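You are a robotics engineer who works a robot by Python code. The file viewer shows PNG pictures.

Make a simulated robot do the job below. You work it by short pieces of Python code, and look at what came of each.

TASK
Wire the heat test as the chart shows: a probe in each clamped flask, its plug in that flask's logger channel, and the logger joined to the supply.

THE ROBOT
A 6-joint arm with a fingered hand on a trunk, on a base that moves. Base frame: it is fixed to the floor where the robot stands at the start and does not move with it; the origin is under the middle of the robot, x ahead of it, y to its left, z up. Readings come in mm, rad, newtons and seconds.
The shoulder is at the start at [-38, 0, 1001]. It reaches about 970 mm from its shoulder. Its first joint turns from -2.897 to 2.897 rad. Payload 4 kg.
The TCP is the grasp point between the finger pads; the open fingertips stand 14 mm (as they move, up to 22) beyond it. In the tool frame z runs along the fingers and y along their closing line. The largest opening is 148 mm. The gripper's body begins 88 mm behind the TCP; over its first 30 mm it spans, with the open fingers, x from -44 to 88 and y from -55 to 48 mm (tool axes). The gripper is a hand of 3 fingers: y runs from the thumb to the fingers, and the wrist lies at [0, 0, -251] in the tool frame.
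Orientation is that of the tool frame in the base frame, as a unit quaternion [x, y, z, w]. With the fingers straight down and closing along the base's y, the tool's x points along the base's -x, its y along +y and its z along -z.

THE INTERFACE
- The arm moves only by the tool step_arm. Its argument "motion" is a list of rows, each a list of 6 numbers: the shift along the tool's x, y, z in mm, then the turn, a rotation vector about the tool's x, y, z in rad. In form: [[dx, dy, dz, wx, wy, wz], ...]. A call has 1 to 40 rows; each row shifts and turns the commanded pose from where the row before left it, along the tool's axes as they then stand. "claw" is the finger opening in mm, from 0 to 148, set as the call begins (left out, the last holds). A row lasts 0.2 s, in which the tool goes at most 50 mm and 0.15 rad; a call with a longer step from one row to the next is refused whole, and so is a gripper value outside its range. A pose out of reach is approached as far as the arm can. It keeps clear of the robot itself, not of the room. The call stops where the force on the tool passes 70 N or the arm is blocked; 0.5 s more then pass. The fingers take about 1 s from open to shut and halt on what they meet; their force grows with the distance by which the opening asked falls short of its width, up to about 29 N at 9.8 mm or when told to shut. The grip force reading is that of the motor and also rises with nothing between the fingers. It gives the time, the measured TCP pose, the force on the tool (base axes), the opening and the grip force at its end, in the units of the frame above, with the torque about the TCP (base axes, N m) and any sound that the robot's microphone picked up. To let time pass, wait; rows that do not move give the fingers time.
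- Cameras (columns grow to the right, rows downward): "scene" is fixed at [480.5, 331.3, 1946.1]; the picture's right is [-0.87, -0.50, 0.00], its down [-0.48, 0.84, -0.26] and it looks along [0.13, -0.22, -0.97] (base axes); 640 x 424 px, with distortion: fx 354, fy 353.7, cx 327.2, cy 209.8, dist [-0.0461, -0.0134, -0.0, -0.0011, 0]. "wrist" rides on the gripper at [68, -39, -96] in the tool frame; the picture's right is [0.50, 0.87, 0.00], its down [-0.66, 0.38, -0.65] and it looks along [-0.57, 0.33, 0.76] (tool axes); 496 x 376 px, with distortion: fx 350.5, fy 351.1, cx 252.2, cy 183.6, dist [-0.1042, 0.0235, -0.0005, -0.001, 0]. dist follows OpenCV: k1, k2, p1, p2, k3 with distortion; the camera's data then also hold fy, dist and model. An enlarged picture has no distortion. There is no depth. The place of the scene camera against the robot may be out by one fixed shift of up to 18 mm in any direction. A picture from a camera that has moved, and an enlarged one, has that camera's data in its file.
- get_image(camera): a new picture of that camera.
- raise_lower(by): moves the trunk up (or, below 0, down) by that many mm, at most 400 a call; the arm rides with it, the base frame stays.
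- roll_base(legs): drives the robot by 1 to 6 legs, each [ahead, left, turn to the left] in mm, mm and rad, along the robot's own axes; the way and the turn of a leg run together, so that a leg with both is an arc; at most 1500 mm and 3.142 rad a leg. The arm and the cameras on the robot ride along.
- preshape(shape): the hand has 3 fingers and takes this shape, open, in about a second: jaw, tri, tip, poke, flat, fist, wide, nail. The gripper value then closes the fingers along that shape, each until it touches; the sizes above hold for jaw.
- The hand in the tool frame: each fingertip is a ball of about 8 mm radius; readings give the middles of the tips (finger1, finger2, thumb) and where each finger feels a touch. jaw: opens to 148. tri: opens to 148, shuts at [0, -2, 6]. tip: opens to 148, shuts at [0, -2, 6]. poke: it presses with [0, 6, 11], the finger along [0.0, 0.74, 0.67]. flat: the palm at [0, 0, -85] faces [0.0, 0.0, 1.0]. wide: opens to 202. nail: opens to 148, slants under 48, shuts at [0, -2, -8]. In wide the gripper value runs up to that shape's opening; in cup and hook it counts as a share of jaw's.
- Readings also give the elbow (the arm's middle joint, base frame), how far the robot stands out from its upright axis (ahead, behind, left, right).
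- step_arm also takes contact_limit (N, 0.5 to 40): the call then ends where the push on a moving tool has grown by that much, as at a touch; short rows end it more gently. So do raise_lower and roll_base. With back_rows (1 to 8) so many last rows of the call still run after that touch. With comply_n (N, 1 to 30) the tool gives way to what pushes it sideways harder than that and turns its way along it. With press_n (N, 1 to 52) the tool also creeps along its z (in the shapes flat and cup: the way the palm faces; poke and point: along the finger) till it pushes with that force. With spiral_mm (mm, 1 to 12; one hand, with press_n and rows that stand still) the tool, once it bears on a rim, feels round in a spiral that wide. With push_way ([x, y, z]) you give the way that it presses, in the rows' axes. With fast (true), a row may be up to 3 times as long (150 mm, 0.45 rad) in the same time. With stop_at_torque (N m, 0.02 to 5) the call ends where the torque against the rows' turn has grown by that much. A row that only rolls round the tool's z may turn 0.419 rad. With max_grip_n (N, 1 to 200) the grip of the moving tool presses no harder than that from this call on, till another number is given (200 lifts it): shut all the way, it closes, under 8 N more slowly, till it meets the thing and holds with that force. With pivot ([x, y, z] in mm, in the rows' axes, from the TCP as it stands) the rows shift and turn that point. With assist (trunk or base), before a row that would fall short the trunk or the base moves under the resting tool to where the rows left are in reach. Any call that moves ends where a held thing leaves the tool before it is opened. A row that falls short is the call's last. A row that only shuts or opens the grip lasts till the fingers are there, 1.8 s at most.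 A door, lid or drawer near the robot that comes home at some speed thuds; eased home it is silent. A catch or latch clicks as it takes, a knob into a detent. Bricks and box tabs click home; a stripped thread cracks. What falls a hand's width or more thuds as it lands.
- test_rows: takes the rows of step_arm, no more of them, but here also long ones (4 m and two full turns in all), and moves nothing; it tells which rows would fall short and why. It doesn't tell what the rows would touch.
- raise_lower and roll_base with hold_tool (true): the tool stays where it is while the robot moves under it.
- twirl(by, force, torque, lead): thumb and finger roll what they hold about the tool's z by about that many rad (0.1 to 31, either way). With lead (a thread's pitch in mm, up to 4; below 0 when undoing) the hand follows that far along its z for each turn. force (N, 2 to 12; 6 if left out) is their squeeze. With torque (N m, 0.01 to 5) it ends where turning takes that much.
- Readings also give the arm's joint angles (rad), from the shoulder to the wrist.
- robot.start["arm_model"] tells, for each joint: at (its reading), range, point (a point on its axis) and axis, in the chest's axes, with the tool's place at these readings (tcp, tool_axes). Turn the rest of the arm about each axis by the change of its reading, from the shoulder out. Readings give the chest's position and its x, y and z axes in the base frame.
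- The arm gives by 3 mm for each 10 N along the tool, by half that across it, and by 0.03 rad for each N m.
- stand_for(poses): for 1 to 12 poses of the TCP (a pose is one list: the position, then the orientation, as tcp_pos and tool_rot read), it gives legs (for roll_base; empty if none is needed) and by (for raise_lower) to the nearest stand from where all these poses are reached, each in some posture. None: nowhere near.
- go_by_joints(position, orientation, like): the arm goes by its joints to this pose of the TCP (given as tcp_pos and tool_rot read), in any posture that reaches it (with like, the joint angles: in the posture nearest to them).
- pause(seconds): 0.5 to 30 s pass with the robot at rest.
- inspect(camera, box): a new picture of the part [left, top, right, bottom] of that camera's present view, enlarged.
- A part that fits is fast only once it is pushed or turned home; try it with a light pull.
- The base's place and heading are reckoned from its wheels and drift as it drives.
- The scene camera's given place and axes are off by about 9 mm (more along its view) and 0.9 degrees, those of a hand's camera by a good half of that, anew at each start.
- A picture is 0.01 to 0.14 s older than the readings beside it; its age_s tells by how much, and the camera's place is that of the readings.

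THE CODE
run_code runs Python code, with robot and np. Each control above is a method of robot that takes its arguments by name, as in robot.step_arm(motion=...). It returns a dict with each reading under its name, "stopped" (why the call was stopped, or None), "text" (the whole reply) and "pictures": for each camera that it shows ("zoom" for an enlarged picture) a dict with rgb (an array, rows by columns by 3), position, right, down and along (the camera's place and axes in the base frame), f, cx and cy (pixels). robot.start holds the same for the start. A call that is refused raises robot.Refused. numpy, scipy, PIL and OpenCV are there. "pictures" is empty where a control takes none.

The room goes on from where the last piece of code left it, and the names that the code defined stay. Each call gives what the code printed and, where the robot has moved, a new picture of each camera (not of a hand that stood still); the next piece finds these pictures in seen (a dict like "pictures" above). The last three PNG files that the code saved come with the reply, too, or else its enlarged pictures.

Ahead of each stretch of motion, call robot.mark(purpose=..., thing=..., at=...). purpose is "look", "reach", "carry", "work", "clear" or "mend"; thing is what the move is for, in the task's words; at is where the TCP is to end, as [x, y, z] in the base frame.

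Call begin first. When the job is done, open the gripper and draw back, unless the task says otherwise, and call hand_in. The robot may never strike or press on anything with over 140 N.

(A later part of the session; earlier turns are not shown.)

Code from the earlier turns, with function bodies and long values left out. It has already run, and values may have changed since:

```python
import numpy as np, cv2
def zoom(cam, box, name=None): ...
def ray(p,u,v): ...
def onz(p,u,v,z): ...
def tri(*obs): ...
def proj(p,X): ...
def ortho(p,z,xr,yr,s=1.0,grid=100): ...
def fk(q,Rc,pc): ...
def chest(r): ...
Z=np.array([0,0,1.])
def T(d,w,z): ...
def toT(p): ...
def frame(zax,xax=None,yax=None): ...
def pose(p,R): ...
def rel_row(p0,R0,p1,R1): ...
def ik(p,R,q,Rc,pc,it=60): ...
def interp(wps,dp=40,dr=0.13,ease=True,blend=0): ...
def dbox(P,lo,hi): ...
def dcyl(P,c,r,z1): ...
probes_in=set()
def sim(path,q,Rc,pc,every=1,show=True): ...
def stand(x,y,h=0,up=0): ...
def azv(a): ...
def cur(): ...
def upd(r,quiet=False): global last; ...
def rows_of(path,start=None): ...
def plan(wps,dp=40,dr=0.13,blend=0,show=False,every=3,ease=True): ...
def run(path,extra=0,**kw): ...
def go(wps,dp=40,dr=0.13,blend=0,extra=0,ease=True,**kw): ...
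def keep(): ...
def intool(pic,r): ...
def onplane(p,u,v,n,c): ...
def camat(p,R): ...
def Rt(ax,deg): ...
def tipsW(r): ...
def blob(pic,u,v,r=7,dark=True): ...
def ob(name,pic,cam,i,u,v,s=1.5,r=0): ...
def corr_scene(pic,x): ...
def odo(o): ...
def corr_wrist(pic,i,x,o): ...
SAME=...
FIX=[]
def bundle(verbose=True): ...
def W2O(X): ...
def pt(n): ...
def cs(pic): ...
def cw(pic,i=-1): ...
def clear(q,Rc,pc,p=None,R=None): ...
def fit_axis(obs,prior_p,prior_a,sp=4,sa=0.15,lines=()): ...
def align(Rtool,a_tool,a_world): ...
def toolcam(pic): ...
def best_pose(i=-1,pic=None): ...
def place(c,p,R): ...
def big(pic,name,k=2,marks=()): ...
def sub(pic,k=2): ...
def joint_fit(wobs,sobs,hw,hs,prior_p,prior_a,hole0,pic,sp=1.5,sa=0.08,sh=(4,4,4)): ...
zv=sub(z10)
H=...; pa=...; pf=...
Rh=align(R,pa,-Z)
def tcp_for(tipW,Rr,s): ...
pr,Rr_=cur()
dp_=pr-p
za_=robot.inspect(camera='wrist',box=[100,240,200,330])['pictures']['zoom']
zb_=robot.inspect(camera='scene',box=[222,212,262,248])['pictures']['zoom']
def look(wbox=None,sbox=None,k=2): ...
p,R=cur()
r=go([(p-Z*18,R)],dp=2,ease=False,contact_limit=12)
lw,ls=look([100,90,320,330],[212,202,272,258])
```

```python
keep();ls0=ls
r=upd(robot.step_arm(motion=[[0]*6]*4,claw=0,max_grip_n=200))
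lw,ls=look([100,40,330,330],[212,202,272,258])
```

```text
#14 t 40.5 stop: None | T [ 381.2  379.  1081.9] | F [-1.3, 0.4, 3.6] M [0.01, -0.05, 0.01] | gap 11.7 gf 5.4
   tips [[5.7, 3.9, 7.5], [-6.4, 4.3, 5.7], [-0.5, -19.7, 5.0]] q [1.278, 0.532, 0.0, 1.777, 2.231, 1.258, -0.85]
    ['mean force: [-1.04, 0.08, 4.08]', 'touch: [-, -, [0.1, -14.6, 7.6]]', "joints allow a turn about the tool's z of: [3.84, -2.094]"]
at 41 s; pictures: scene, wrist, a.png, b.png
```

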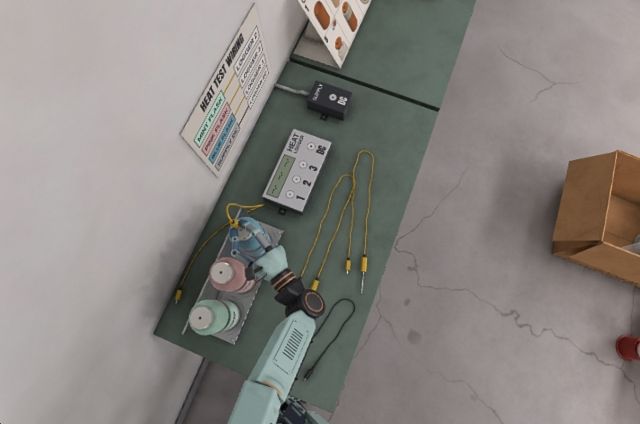

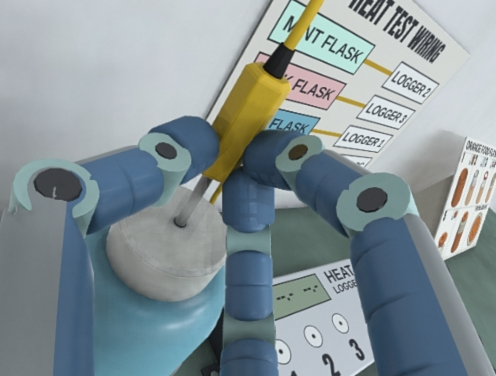

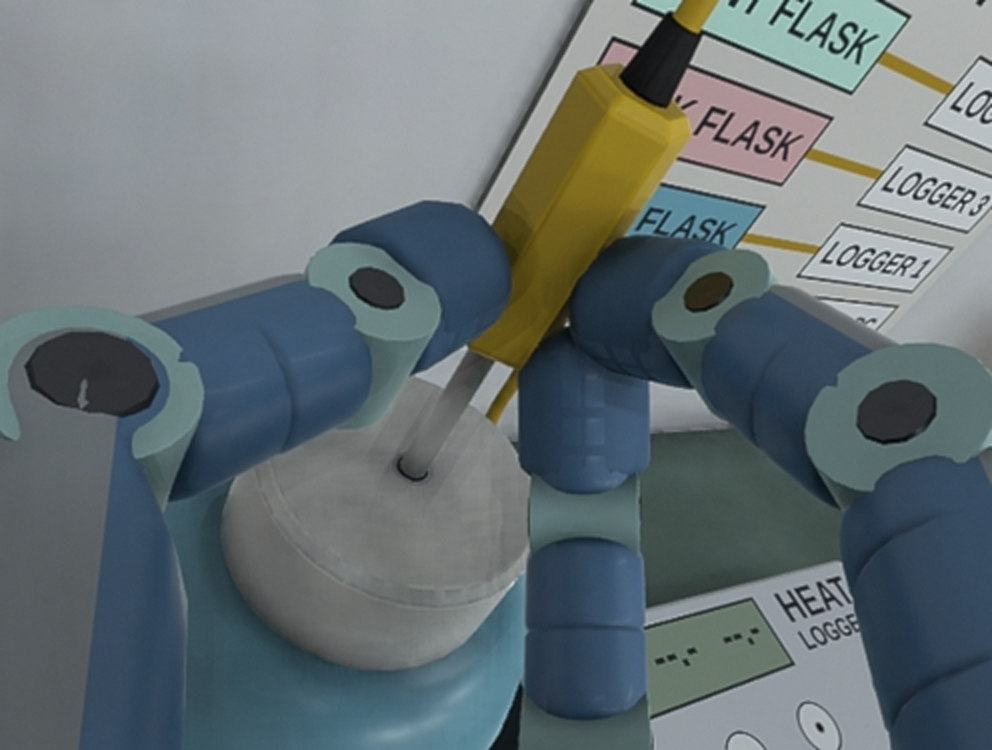

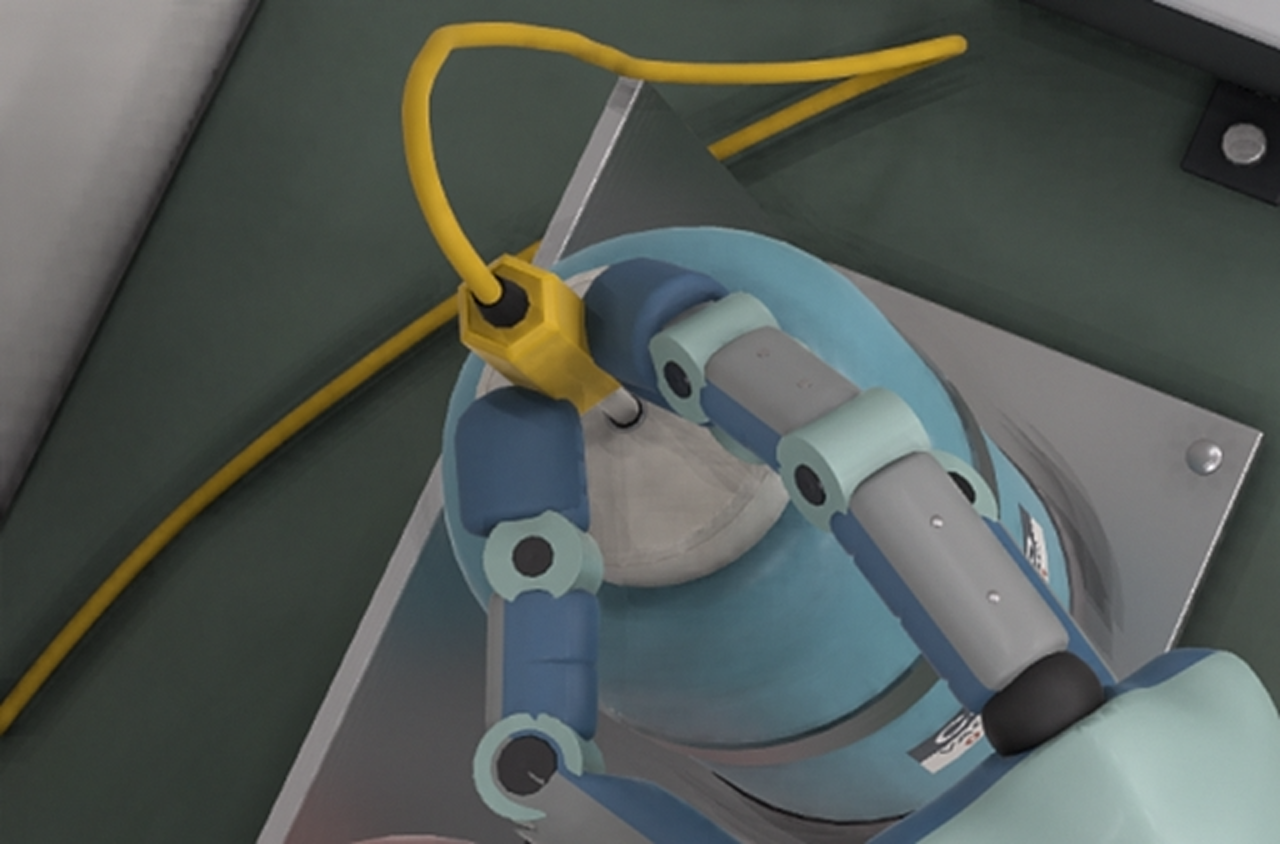

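```python
keep()
p,R=cur()
robot.mark(purpose='work',thing='probe into the blue flask',at=[float(v) for v in p+Z*10])
r=upd(robot.step_arm(motion=[[0]*6,[0]*6,[7,-1,2,0,0,0],[7,-1,3,0,0,0],[3,0,1.5,0,0,0]],claw=40))
r=upd(robot.step_arm(motion=[[0]*6]*6,claw=0))
lw,ls=look([100,40,330,330],[212,202,272,258])
```

```text
#15 t 43.5 stop: None | T [ 386.3  382.1 1096.8] | F [0.7, 0.5, -0.2] M [0.05, 0.03, 0.0] | gap 38.9 gf 0.0
   tips [[24.2, 14.3, 6.0], [-24.1, 13.4, 5.7], [0.0, -28.2, 6.4]] q [1.272, 0.508, 0.0, 1.758, 2.222, 1.227, -0.817]
    ["joints allow a turn about the tool's z of: [3.84, -2.094]"]
#16 t 45.6 stop: None | T [ 387.7  382.9 1095.1] | F [0.8, -1.3, 0.7] M [0.03, -0.02, -0.01] | gap 17.5 gf 29.2
   tips [[5.0, 4.1, 2.7], [-4.1, 3.6, 4.3], [-0.3, -21.8, 5.4]] q [1.272, 0.51, 0.0, 1.756, 2.222, 1.225, -0.815]
    ['mean force: [0.22, -0.42, 0.04]', 'touch: [-, -, [-0.3, -17.6, 6.0]]', "joints allow a turn about the tool's z of: [3.84, -2.094]"]
at 46 s; pictures: scene, wrist, a.png, b.png
```

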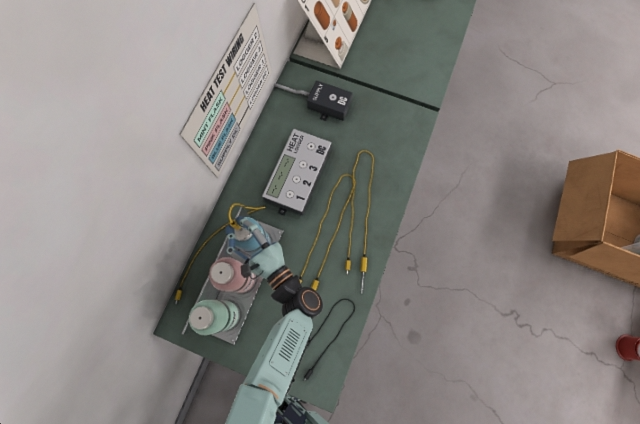

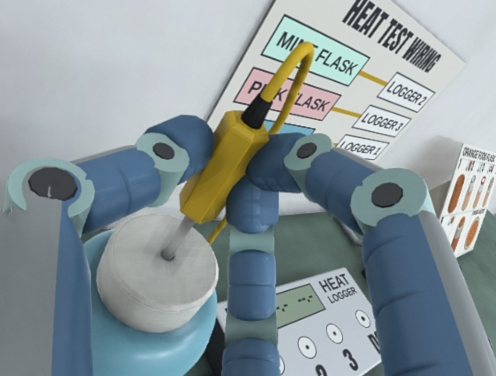

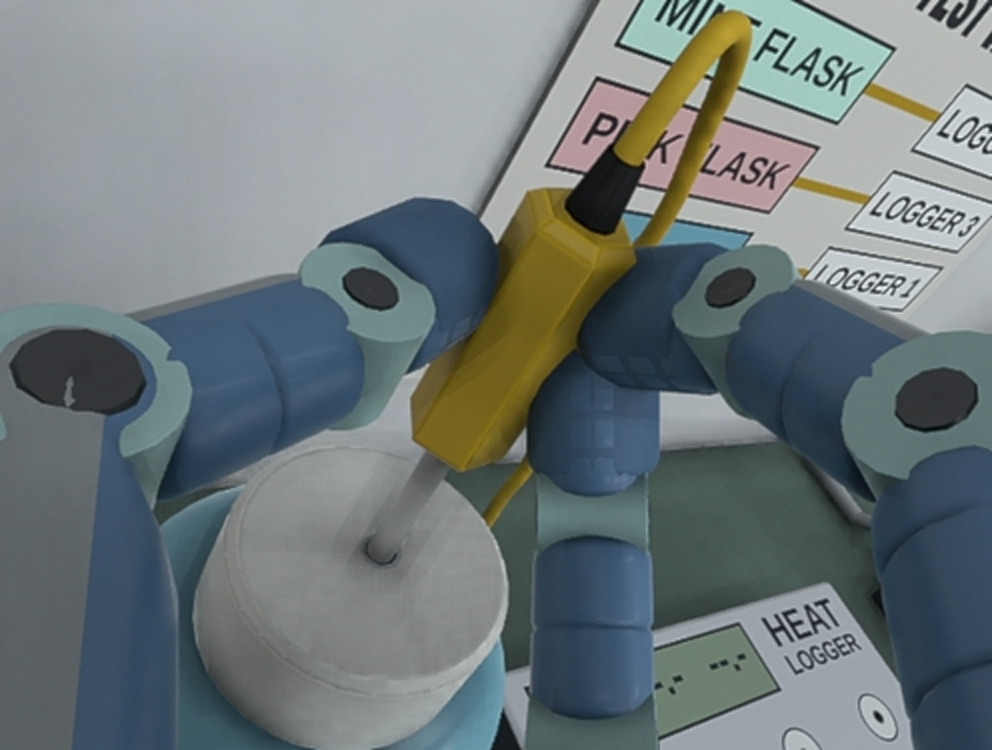

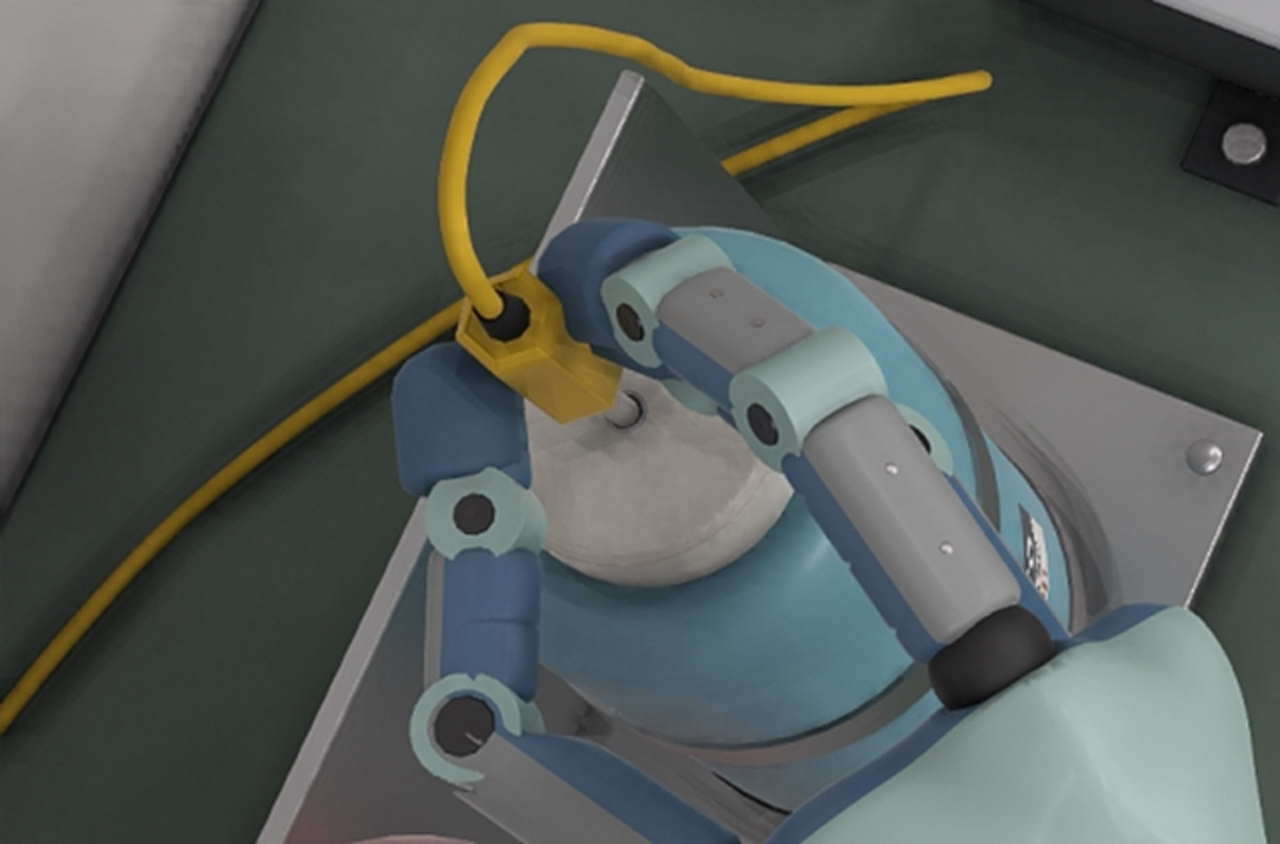

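```python
keep()
p,R=cur()
r=go([(p-Z*16,R)],dp=2,ease=False,contact_limit=12)
lw,ls=look([100,40,330,330],[212,202,272,258])
```

```text
rows 8 worst (1, 'knuckle', 'blue', 7) max dq [0. 0. 0. 0. 0. 0.]
#17 t 47.5 stop: stopped in row 6: the force on the tool changed by as much as was asked; the commanded pose now lies on the row's line, as far along as the tool got | T [ 387.4  383.  1093.8] | F [0.8, -2.6, 0.6] M [0.03, -0.01, -0.01] | gap 17.2 gf 29.2
   tips [[5.0, 4.1, 2.7], [-3.4, 4.4, 4.1], [-0.3, -21.8, 5.4]] q [1.269, 0.515, 0.0, 1.758, 2.234, 1.236, -0.826]
    ['touch: [-, -, [0.1, -17.0, 5.9]]', "joints allow a turn about the tool's z of: [3.84, -2.094]", "stopped in row 6: the force on the tool changed by as much as was asked; the commanded pose now lies on the row's line, as far along as the tool got"]
at 48 s; pictures: scene, wrist, a.png, b.png
```

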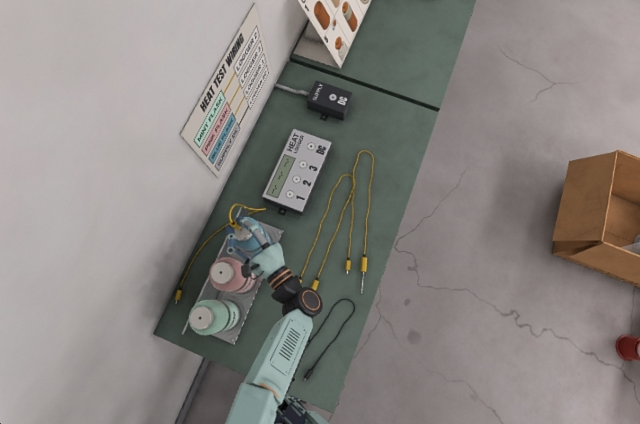

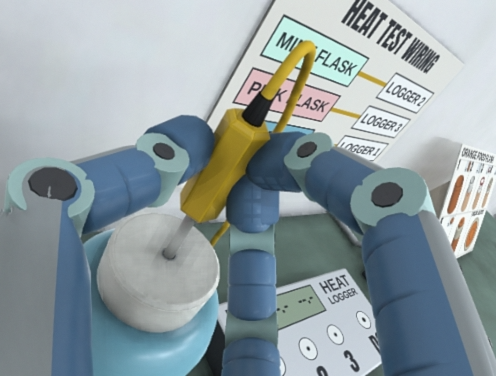

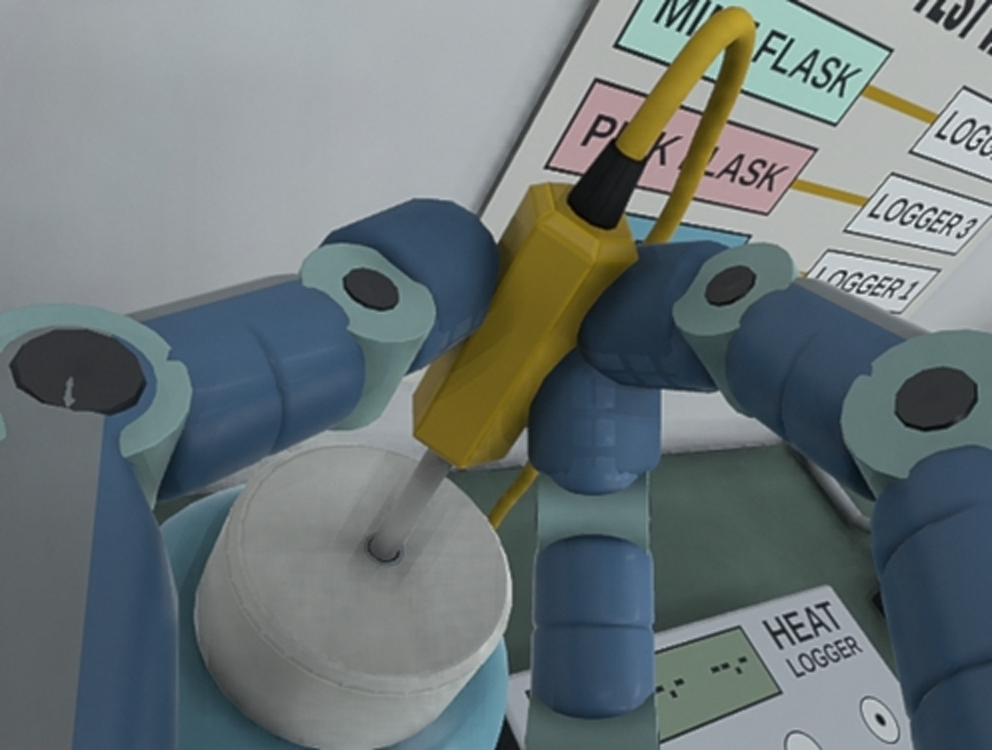

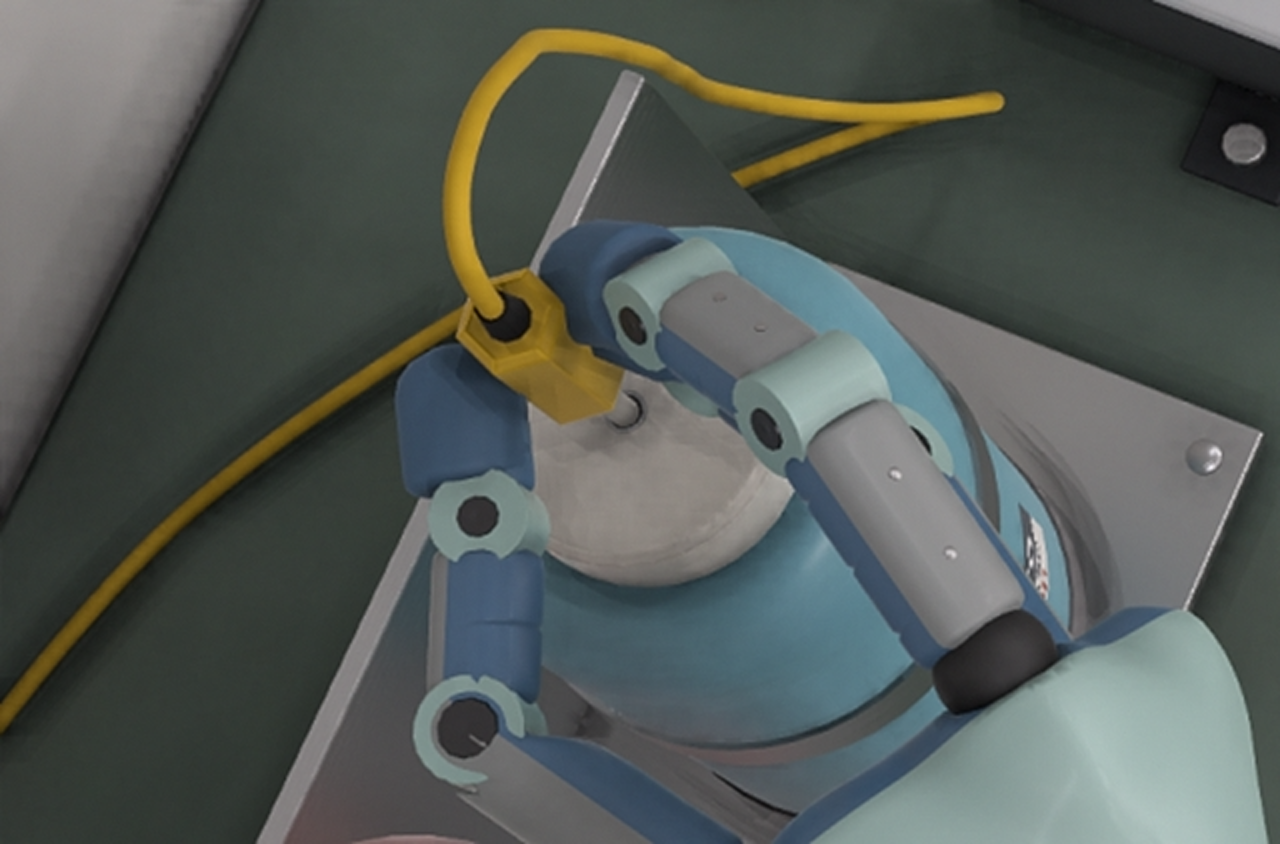

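```python
P=keep();probes_in.add('blue')
zc1=zoom('wrist',[230,0,480,190]);big(zc1,'a.png')
zc2=zoom('scene',[170,0,285,185]);big(zc2,'b.png')
zc3=zoom('scene',[160,185,280,320]);big(zc3,'c.png')
```

```text
1.84 times; it has an f, cx and cy of its own (375, 496, 3) 645.8 43.1 362.6
2.20 times; it has an f, cx and cy of its own (422, 640, 3) 779.8 544.7 477.0
3.08 times; it has an f, cx and cy of its own (422, 640, 3) 1090.4 654.0 77.2
at 48 s; pictures: a.png, b.png, c.png
```

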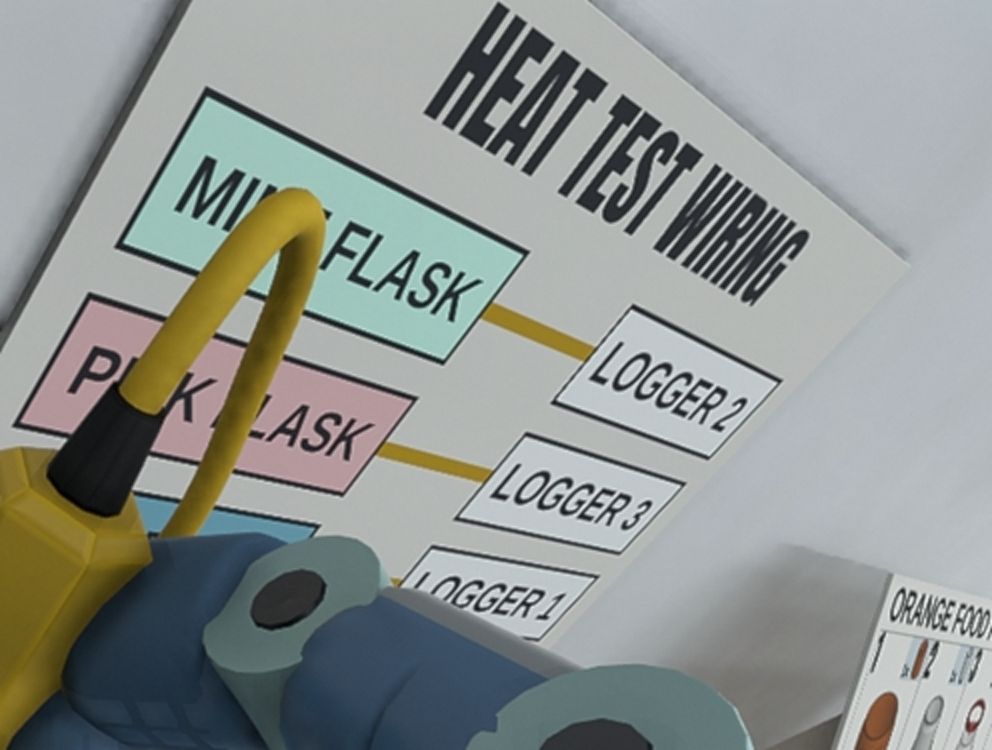

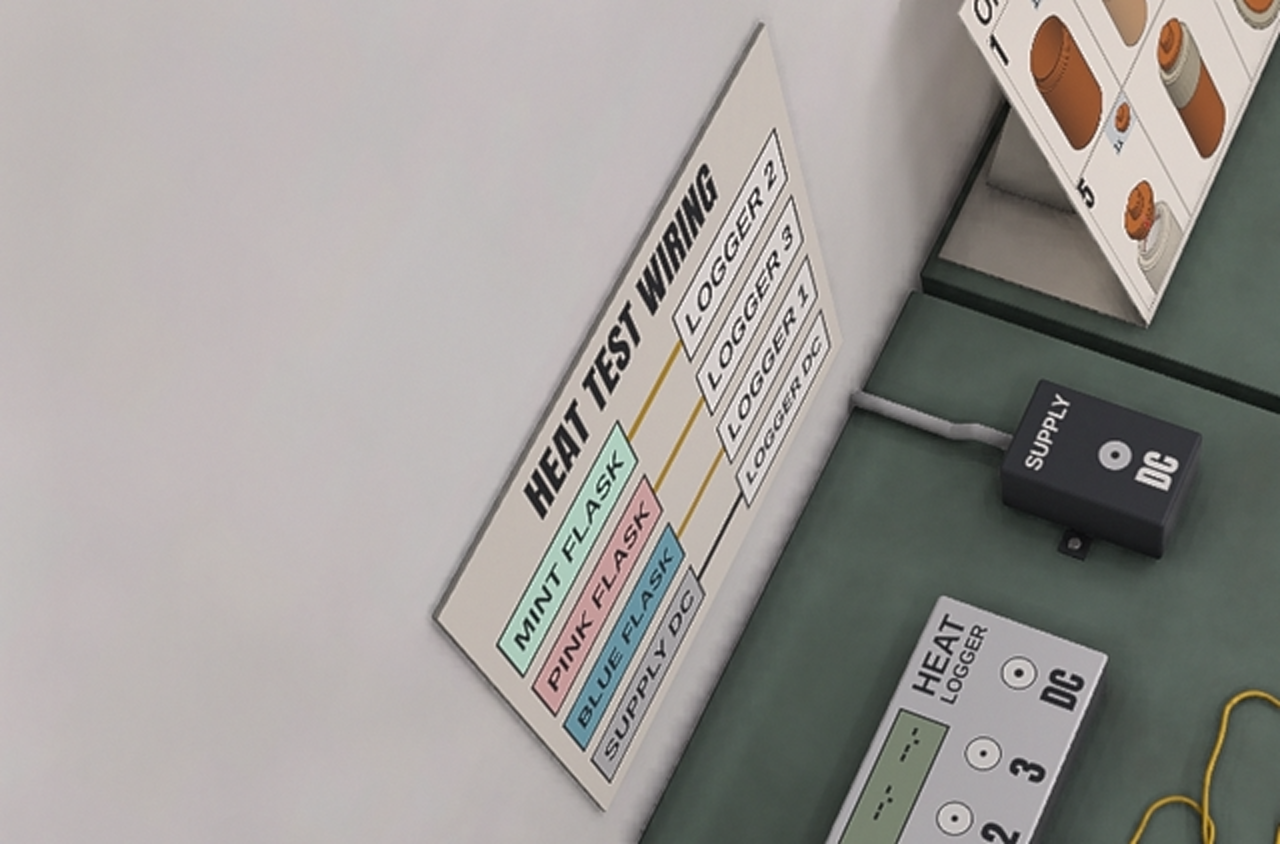

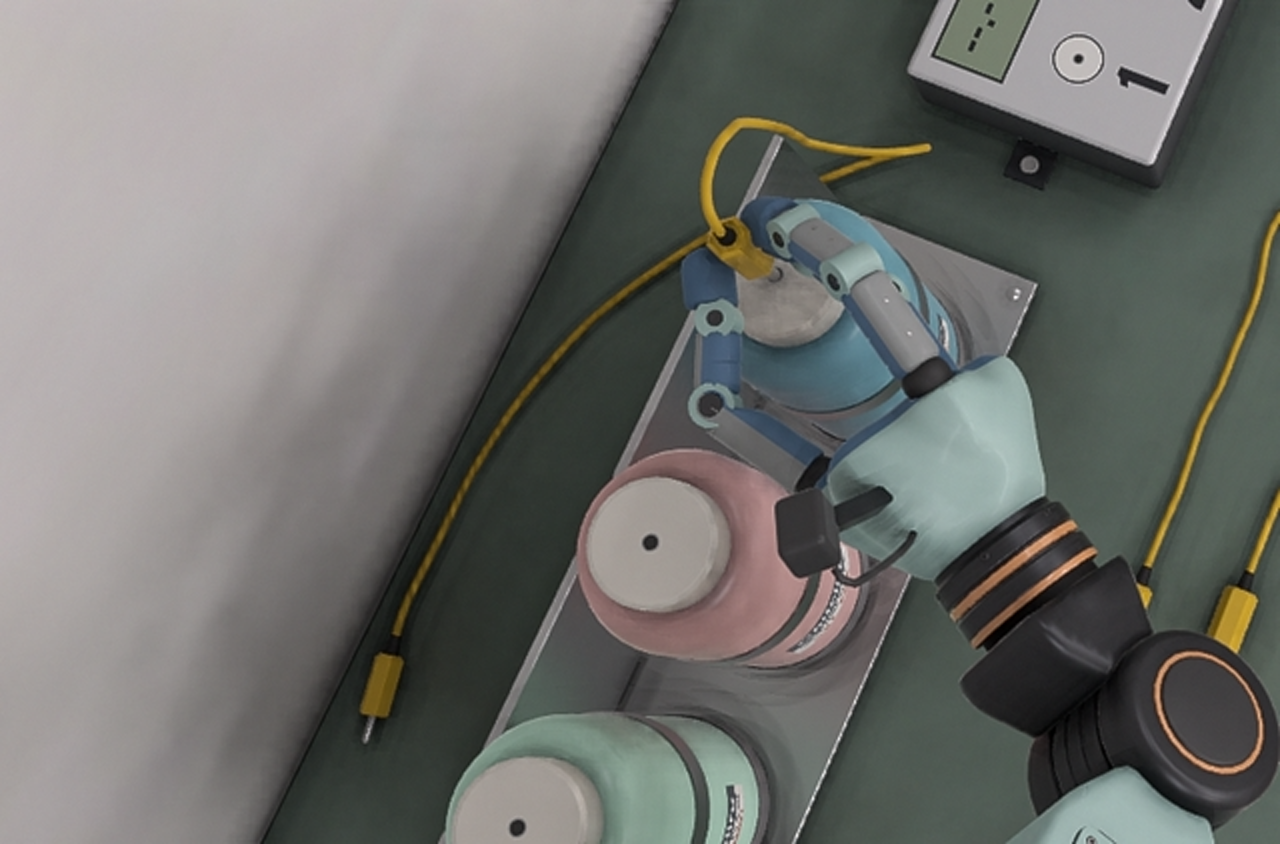

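```python
a1=sub(zc1);a2=sub(zc2);a3=sub(zc3)
for n,(u1,v1),(u2,v2) in [('chartTR',(910,265),(763,23)),('mintTL',(205,88),(497,645)),('mintTR',(529,251),(618,420)),('mintBL',(115,247),(523,677)),('mintBR',(444,365),(638,456)),('l2TR',(782,380),(775,128)),('l2BL',(553,402),(689,361)),('pinkBL',(13,426),(555,716))]:
    ob(n,a1,'w',17,u1,v1,2);ob(n,a2,'s',17,u2,v2,2)
ob('blue',zv,'w',10,435.5,463,2)
SAME[1]=['pink','mint','blue']
FIX[:]=[('probeC front',2,808.5,1.0),('blue',2,1036,1.5)]
bundle()
c=cs(a3)
print('plug',toT(onz(c,366,743,806)),toT(onz(c,374,715,807)),toT(onz(c,390,657,807)))
for uv in [(398,634),(440,535),(490,440),(590,320),(700,242),(825,179),(928,148)]: print(uv,toT(onz(c,*uv,802.5)))
print('back edge',toT(onz(c,262,843,800.5)),toT(onz(c,675,0,800.5)))
```

```text
rms 0.44794549189242266 scene [ -3.25  -1.77 -12.98] [-0.09 -0.3   0.52] wrist [ 1.91 -1.05  0.49] [-0.6   0.17  0.45] +- [0.74 0.69 0.84] odo [[ 9.41 -4.25  0.96]]
DC            [355.1 737.2 852.1] [1.9 1.7 1.6]
blue          [ 396.9  377.6 1035.4] [1.8 2.3 0.9]
ch1           [356.  557.6 852.1] [1.8 2.1 1.7]
ch2           [355.6 612.3 852.1] [1.8 1.8 1.6]
ch3           [355.4 667.3 852.1] [1.8 1.8 1.6]
chartTR       [ 583.1  939.3 1176.8] [3.  2.9 1.6]
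l2BL          [ 583.4  771.9 1070.3] [2.8 2.7 1.6]
l2TR          [ 582.1  921.8 1113.2] [3.  3.  1.8]
mint          [ 399.4  137.8 1035.1] [2.1 2.6 1. ]
mintBL        [ 584.4  536.7 1070.1] [2.7 2.6 1.3]
mintBR        [ 585.2  698.5 1069.1] [2.8 2.6 1.5]
mintTL        [ 583.5  536.1 1114.5] [2.6 2.6 1.1]
mintTR        [ 582.7  694.4 1114.4] [2.7 2.6 1.3]
pink          [ 398.2  257.1 1035.2] [1.8 2.4 1. ]
pinkBL        [ 585.   536.8 1011.5] [2.8 2.6 1.8]
plateL        [452.5  69.4 948. ] [2.3 2.8 1.7]
plateR        [450.5 446.9 947.9] [2.2 2.5 1.7]
plugA back    [107.8 432.3 805.7] [1.5 2.  1.6]
plugA tip     [ 95.8 390.2 805.2] [1.5 2.1 2.6]
plugB back    [228.2 321.5 805.7] [1.8 2.3 1.7]
plugB tip     [227.6 278.6 805.5] [1.8 2.5 2.7]
plugC back    [558.8 154.3 805.7] [2.1 3.  1.7]
plugC front   [558.7 124.8 805.6] [2.2 3.1 1.7]
plugC tip     [558.5 111.1 806. ] [2.2 3.1 2.6]
probeA back   [ 63.3 460.  808.3] [1.4 1.8 1.1]
probeA front  [ 50.6 415.  808.3] [1.4 1.9 1.1]
probeA tip    [ 32.6 349.5 807.2] [1.5 2.1 2.5]
probeB back   [177.9 337.9 808.2] [1.7 2.2 1.1]
probeB front  [177.5 292.1 808.3] [1.7 2.2 1.1]
probeB tip    [177.9 223.8 807.2] [1.8 2.5 2.7]
probeC back   [509.1 169.9 808.3] [2.  2.9 1.1]
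probeC front  [509.2 125.6 808.4] [2.1 2.9 0.8]
probeC tip    [507.6  55.  805.8] [2.3 3.  1.9]
rackLB        [473.5  67.3 800.5] [2.4 3.1 1.9]
rackLF        [341.7  69.1 800.4] [2.2 3.1 1.9]
rackRF        [339.2 447.1 800.5] [2.  2.3 1.9]
screwLF       [348.7  79.4 805.4] [2.3 3.1 2.3]
screwRF       [347.  437.9 805.5] [2.1 2.4 2.3]
supply        [352.9 936.7 853.5] [2.6 2.  2.7]
plug [559.94 110.29 806.  ] [562.09 123.97 807.  ] [567.68 152.18 807.  ]
(398, 634) [570.95 163.29 802.5 ]
(440, 535) [573.71 215.5  802.5 ]
(490, 440) [571.71 268.57 802.5 ]
(590, 320) [550.99 344.3  802.5 ]
(700, 242) [514.84 403.3  802.5 ]
(825, 179) [467.07 458.72 802.5 ]
(928, 148) [422.46 494.31 802.5 ]
back edge [588.08  48.02 800.5 ] [586.51 521.95 800.5 ]
at 48 s; pictures: none, as the robot has not moved
```

```python
def dense(pts,n=30):
    pts=np.array(pts,float);return np.concatenate([np.linspace(pts[i],pts[i+1],n,endpoint=False) for i in range(len(pts)-1)]+[pts[-1:]])
sc=dense([(487,303),(462,255),(457,190),(475,120),(505,75),(540,42),(600,42),(660,62),(705,92),(800,110),(880,112),(995,102)],15)
cS=cs(ls);cW=cw(lw,17)
for uv in [(631,150),(660,105),(700,52),(738,20),(735,60),(705,135),(685,195),(660,235),(528,470),(497,522)]:
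    e=np.array([tri((cS,*s),(cW,*uv))[1][0] for s in sc])
    idx=[i for i in range(len(e)) if e[i]<1.2 and (i==0 or e[i]<=e[i-1]) and (i==len(e)-1 or e[i]<e[i+1])]
    print(uv,[(toT(tri((cS,*sc[i]),(cW,*uv))[0]).round(0).tolist(),e[i]) for i in idx])
```

```text
(631, 150) [([414.0, 396.0, 1114.0], np.float64(0.0))]
(660, 105) [([395.0, 376.0, 1130.0], np.float64(0.7)), ([396.0, 377.0, 1130.0], np.float64(0.8)), ([397.0, 377.0, 1129.0], np.float64(0.9)), ([398.0, 378.0, 1129.0], np.float64(1.0)), ([399.0, 379.0, 1129.0], np.float64(1.1)), ([410.0, 393.0, 1124.0], np.float64(0.1))]
(700, 52) [([392.0, 374.0, 1138.0], np.float64(0.3)), ([393.0, 375.0, 1138.0], np.float64(0.4)), ([394.0, 376.0, 1138.0], np.float64(0.5)), ([394.0, 377.0, 1137.0], np.float64(0.6)), ([395.0, 377.0, 1137.0], np.float64(0.7)), ([396.0, 378.0, 1137.0], np.float64(0.8)), ([397.0, 379.0, 1137.0], np.float64(0.9)), ([398.0, 380.0, 1137.0], np.float64(1.0)), ([405.0, 389.0, 1134.0], np.float64(0.0))]
(738, 20) [([390.0, 374.0, 1143.0], np.float64(0.7)), ([391.0, 375.0, 1143.0], np.float64(0.8)), ([392.0, 376.0, 1143.0], np.float64(0.9)), ([393.0, 377.0, 1143.0], np.float64(1.0)), ([394.0, 377.0, 1143.0], np.float64(1.1)), ([404.0, 391.0, 1140.0], np.float64(0.1))]
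(735, 60) [([407.0, 398.0, 1134.0], np.float64(0.0))]
(705, 135) [([412.0, 407.0, 1120.0], np.float64(0.0))]
(685, 195) [([415.0, 416.0, 1107.0], np.float64(0.0))]
(660, 235) [([418.0, 420.0, 1096.0], np.float64(0.0))]
(528, 470) [([426.0, 440.0, 1014.0], np.float64(0.1))]
(497, 522) [([426.0, 442.0, 991.0], np.float64(0.0))]
at 48 s; pictures: none, as the robot has not moved
```

```python
p,R=cur()
robot.mark(purpose='reach',thing="the blue flask probe's lead, to draw its plug out from behind the rack",at=[float(v) for v in p+R@np.array([36,-3,14])])
r=upd(robot.step_arm(motion=[[0]*6,[0]*6,[8,-1,0,0,0,0],[12,-1,2,0,0,0],[11,-1,5,0,0,0],[5,0,7,0,0,0]],claw=40))
lw,ls=look([100,40,400,330],[212,202,272,258])
```

```text
#18 t 49.8 stop: None | T [ 399.6  384.  1130.7] | F [-0.6, -0.3, -0.8] M [-0.01, -0.01, -0.01] | gap 40.2 gf 0.1
   tips [[24.2, 13.9, 5.4], [-25.5, 14.1, 6.3], [0.6, -28.0, 6.3]] q [1.264, 0.461, 0.0, 1.71, 2.197, 1.162, -0.74]
    ["joints allow a turn about the tool's z of: [3.665, -2.269]"]
at 50 s; pictures: scene, wrist, a.png, b.png
```

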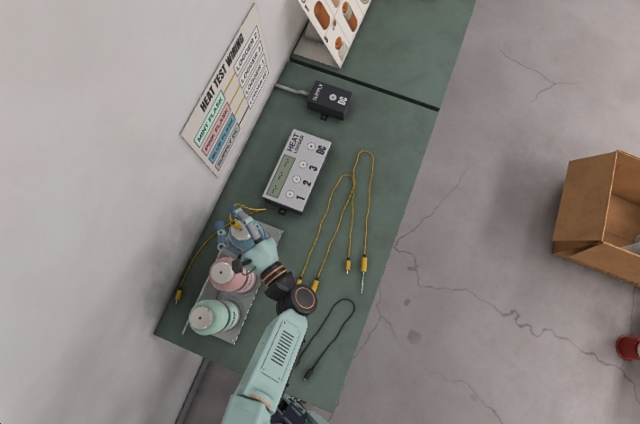

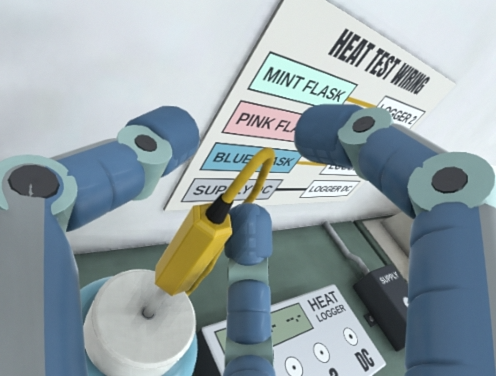

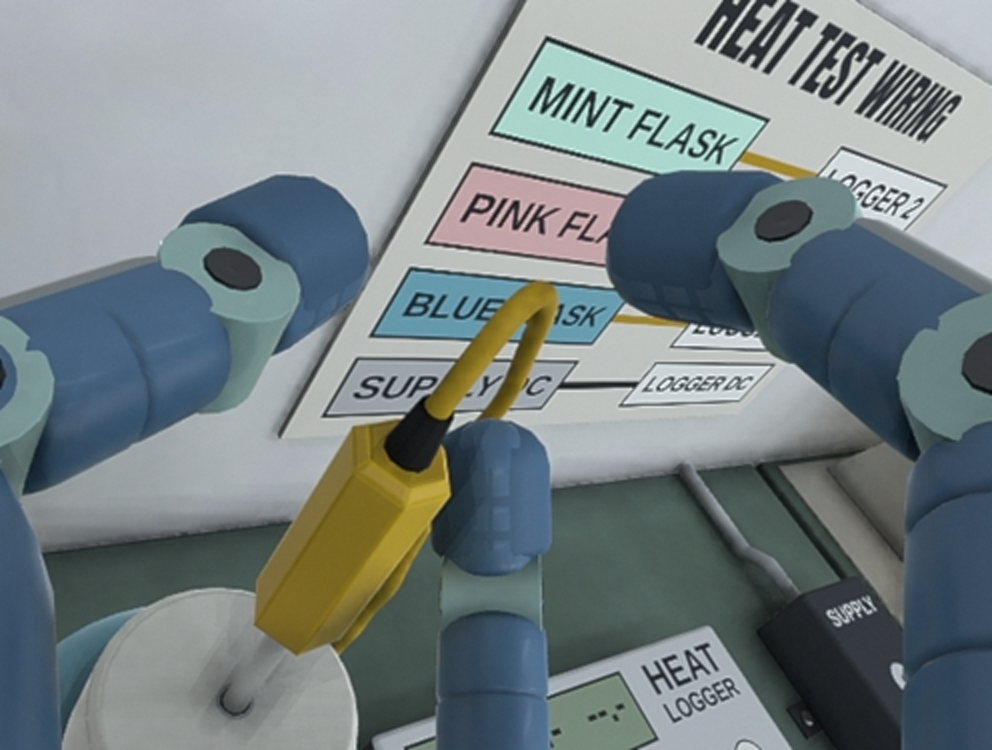

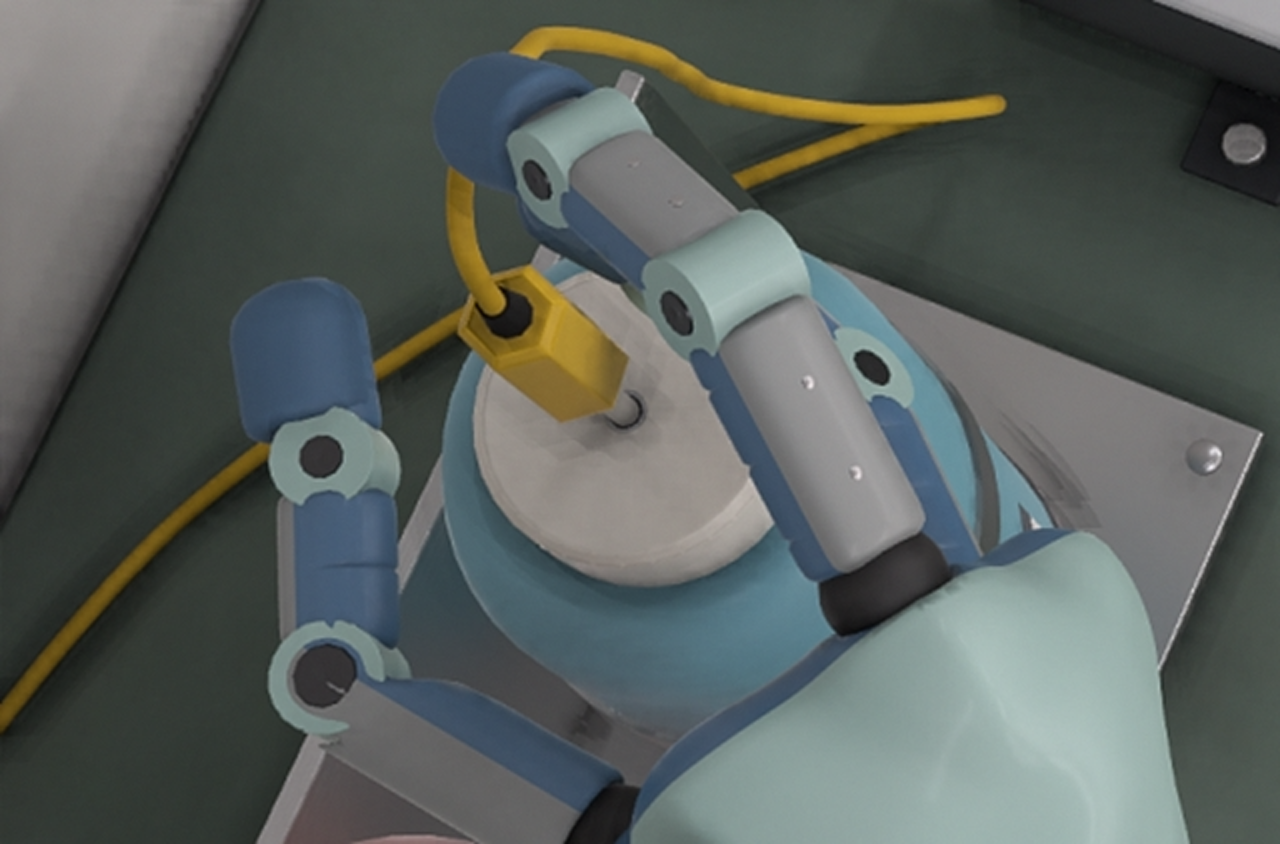

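```python
keep()
r=upd(robot.step_arm(motion=[[0,-4,4,0,0,0],[0,-2,10,0,0,0],[0,0,6,0,0,0]]))
r=upd(robot.step_arm(motion=[[0]*6],claw=4))
lw,ls=look([100,40,400,330],[207,197,272,258])
```

```text
#19 t 50.9 stop: None | T [ 420.8  389.9 1130.8] | F [-0.2, 0.1, -0.7] M [-0.01, 0.0, 0.02] | gap 40.2 gf 0.0
   tips [[24.2, 13.9, 5.4], [-25.5, 14.1, 6.3], [0.6, -28.0, 6.3]] q [1.225, 0.476, 0.0, 1.67, 2.218, 1.122, -0.738]
    ["joints allow a turn about the tool's z of: [3.665, -2.269]"]
#20 t 52.5 stop: None | T [ 420.4  390.1 1130.5] | F [-0.7, -1.6, -0.4] M [-0.02, -0.02, 0.02] | gap 4.9 gf 0.1
   tips [[7.9, 5.2, 5.1], [-9.1, 5.4, 5.0], [0.6, -8.1, 5.0]] q [1.225, 0.476, 0.0, 1.67, 2.218, 1.122, -0.74]
    ['mean force: [-0.13, -0.35, -0.09]', 'touch: [-, [-26.9, 8.8, -21.9], -]', "joints allow a turn about the tool's z of: [3.665, -2.269]"]
at 53 s; pictures: scene, wrist, a.png, b.png
```

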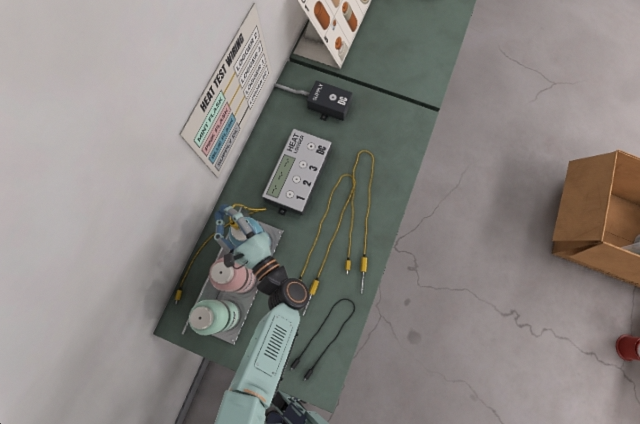

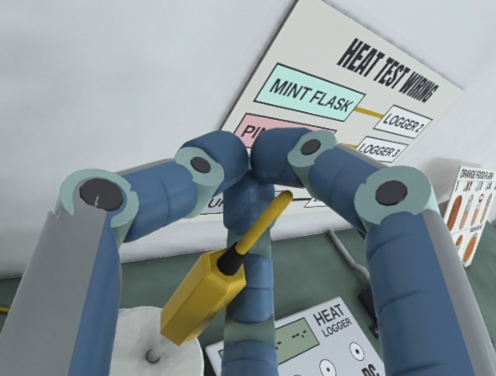

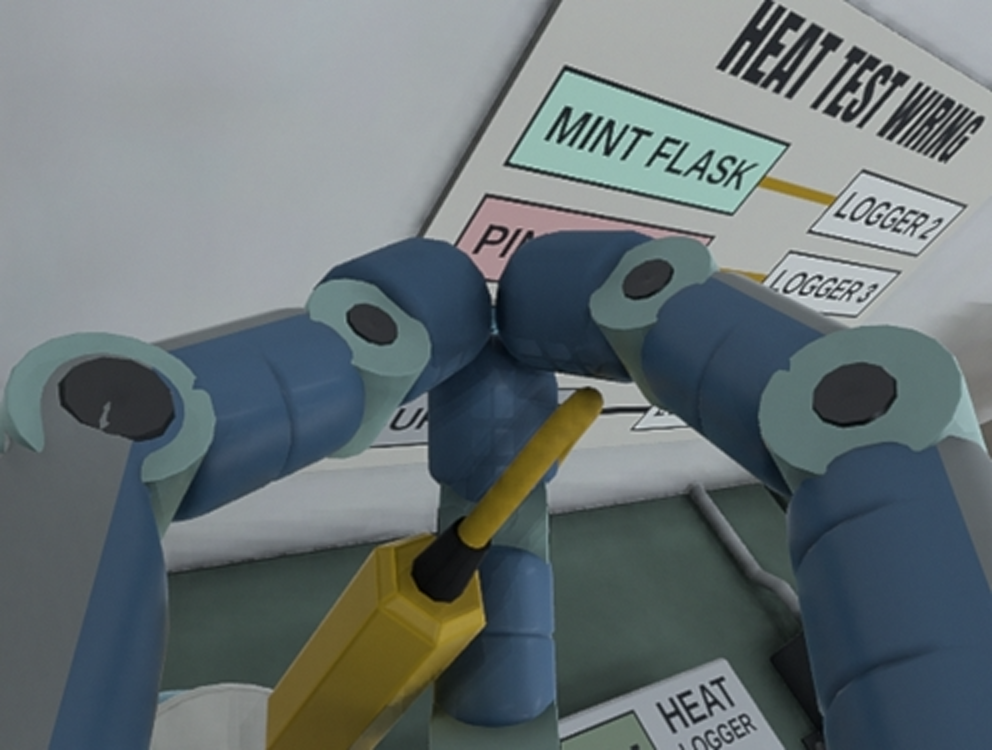

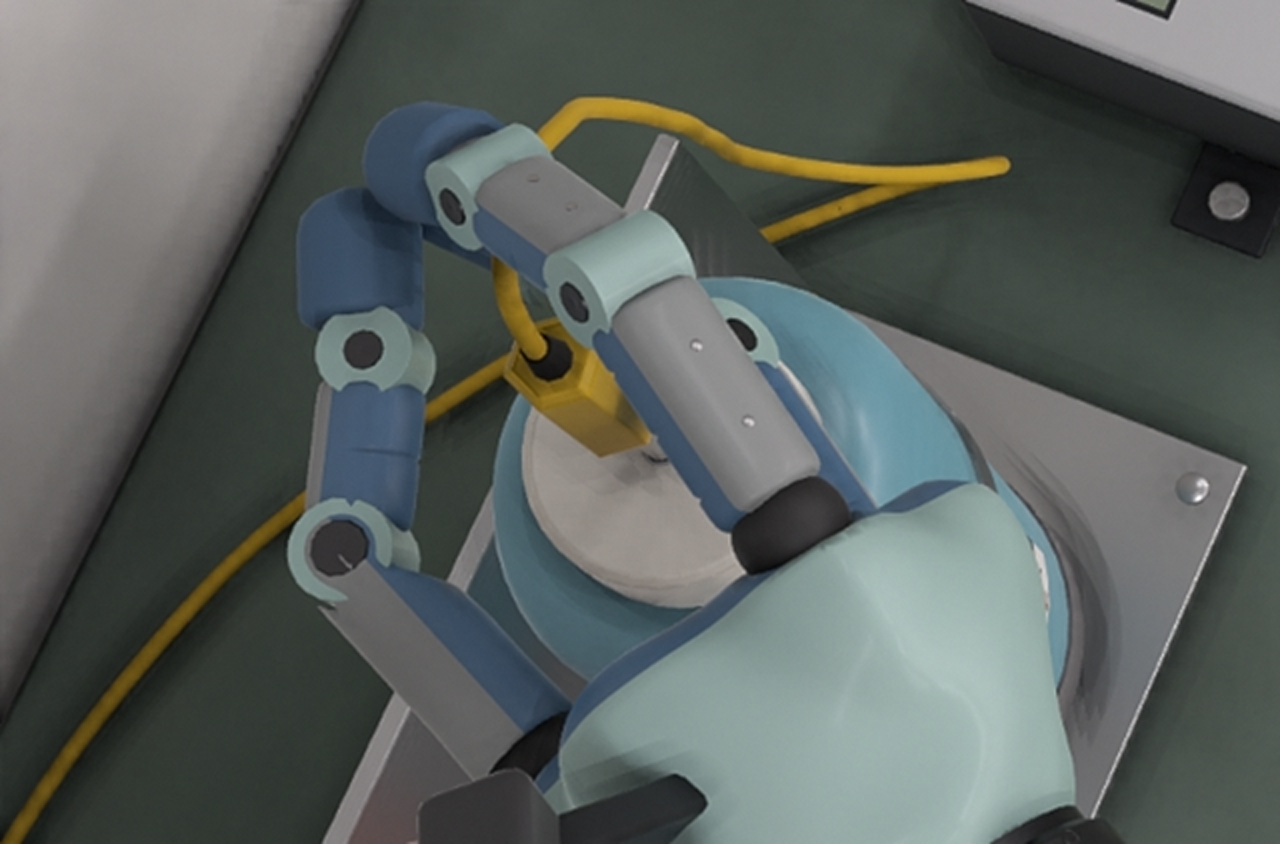

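```python
keep()
p,R=cur()
robot.mark(purpose='work',thing="the blue flask probe's lead, to draw its plug out from behind the rack",at=[float(v) for v in T(40,500,1110)])
Rq=lambda az,pitch=0: frame(azv(az)*np.cos(np.radians(pitch))-Z*np.sin(np.radians(pitch)),xax=Z if pitch<80 else azv(az))
r=go([(T(419,398,1147),R),(T(400,470,1148),R)],dp=5,blend=1,ease=False,contact_limit=2.5)
lw,ls=look([100,40,400,376],[165,160,300,310])
```

```text
rows 19 worst (8, 'knuckle', 'blue', 0) max dq [0.   0.01 0.02 0.01 0.01 0.01]
#21 t 56.8 stop: None | T [ 399.5  469.4 1151.2] | F [0.3, 0.5, 0.5] M [0.05, 0.01, -0.01] | gap 4.4 gf 0.1
   tips [[9.5, 5.0, 6.4], [-8.9, 4.4, 5.8], [0.1, -10.1, 5.5]] q [1.293, 0.649, 0.0, 1.321, 2.094, 1.073, -0.536]
    ["joints allow a turn about the tool's z of: [3.491, -2.443]"]
at 57 s; pictures: scene, wrist, a.png, b.png
```

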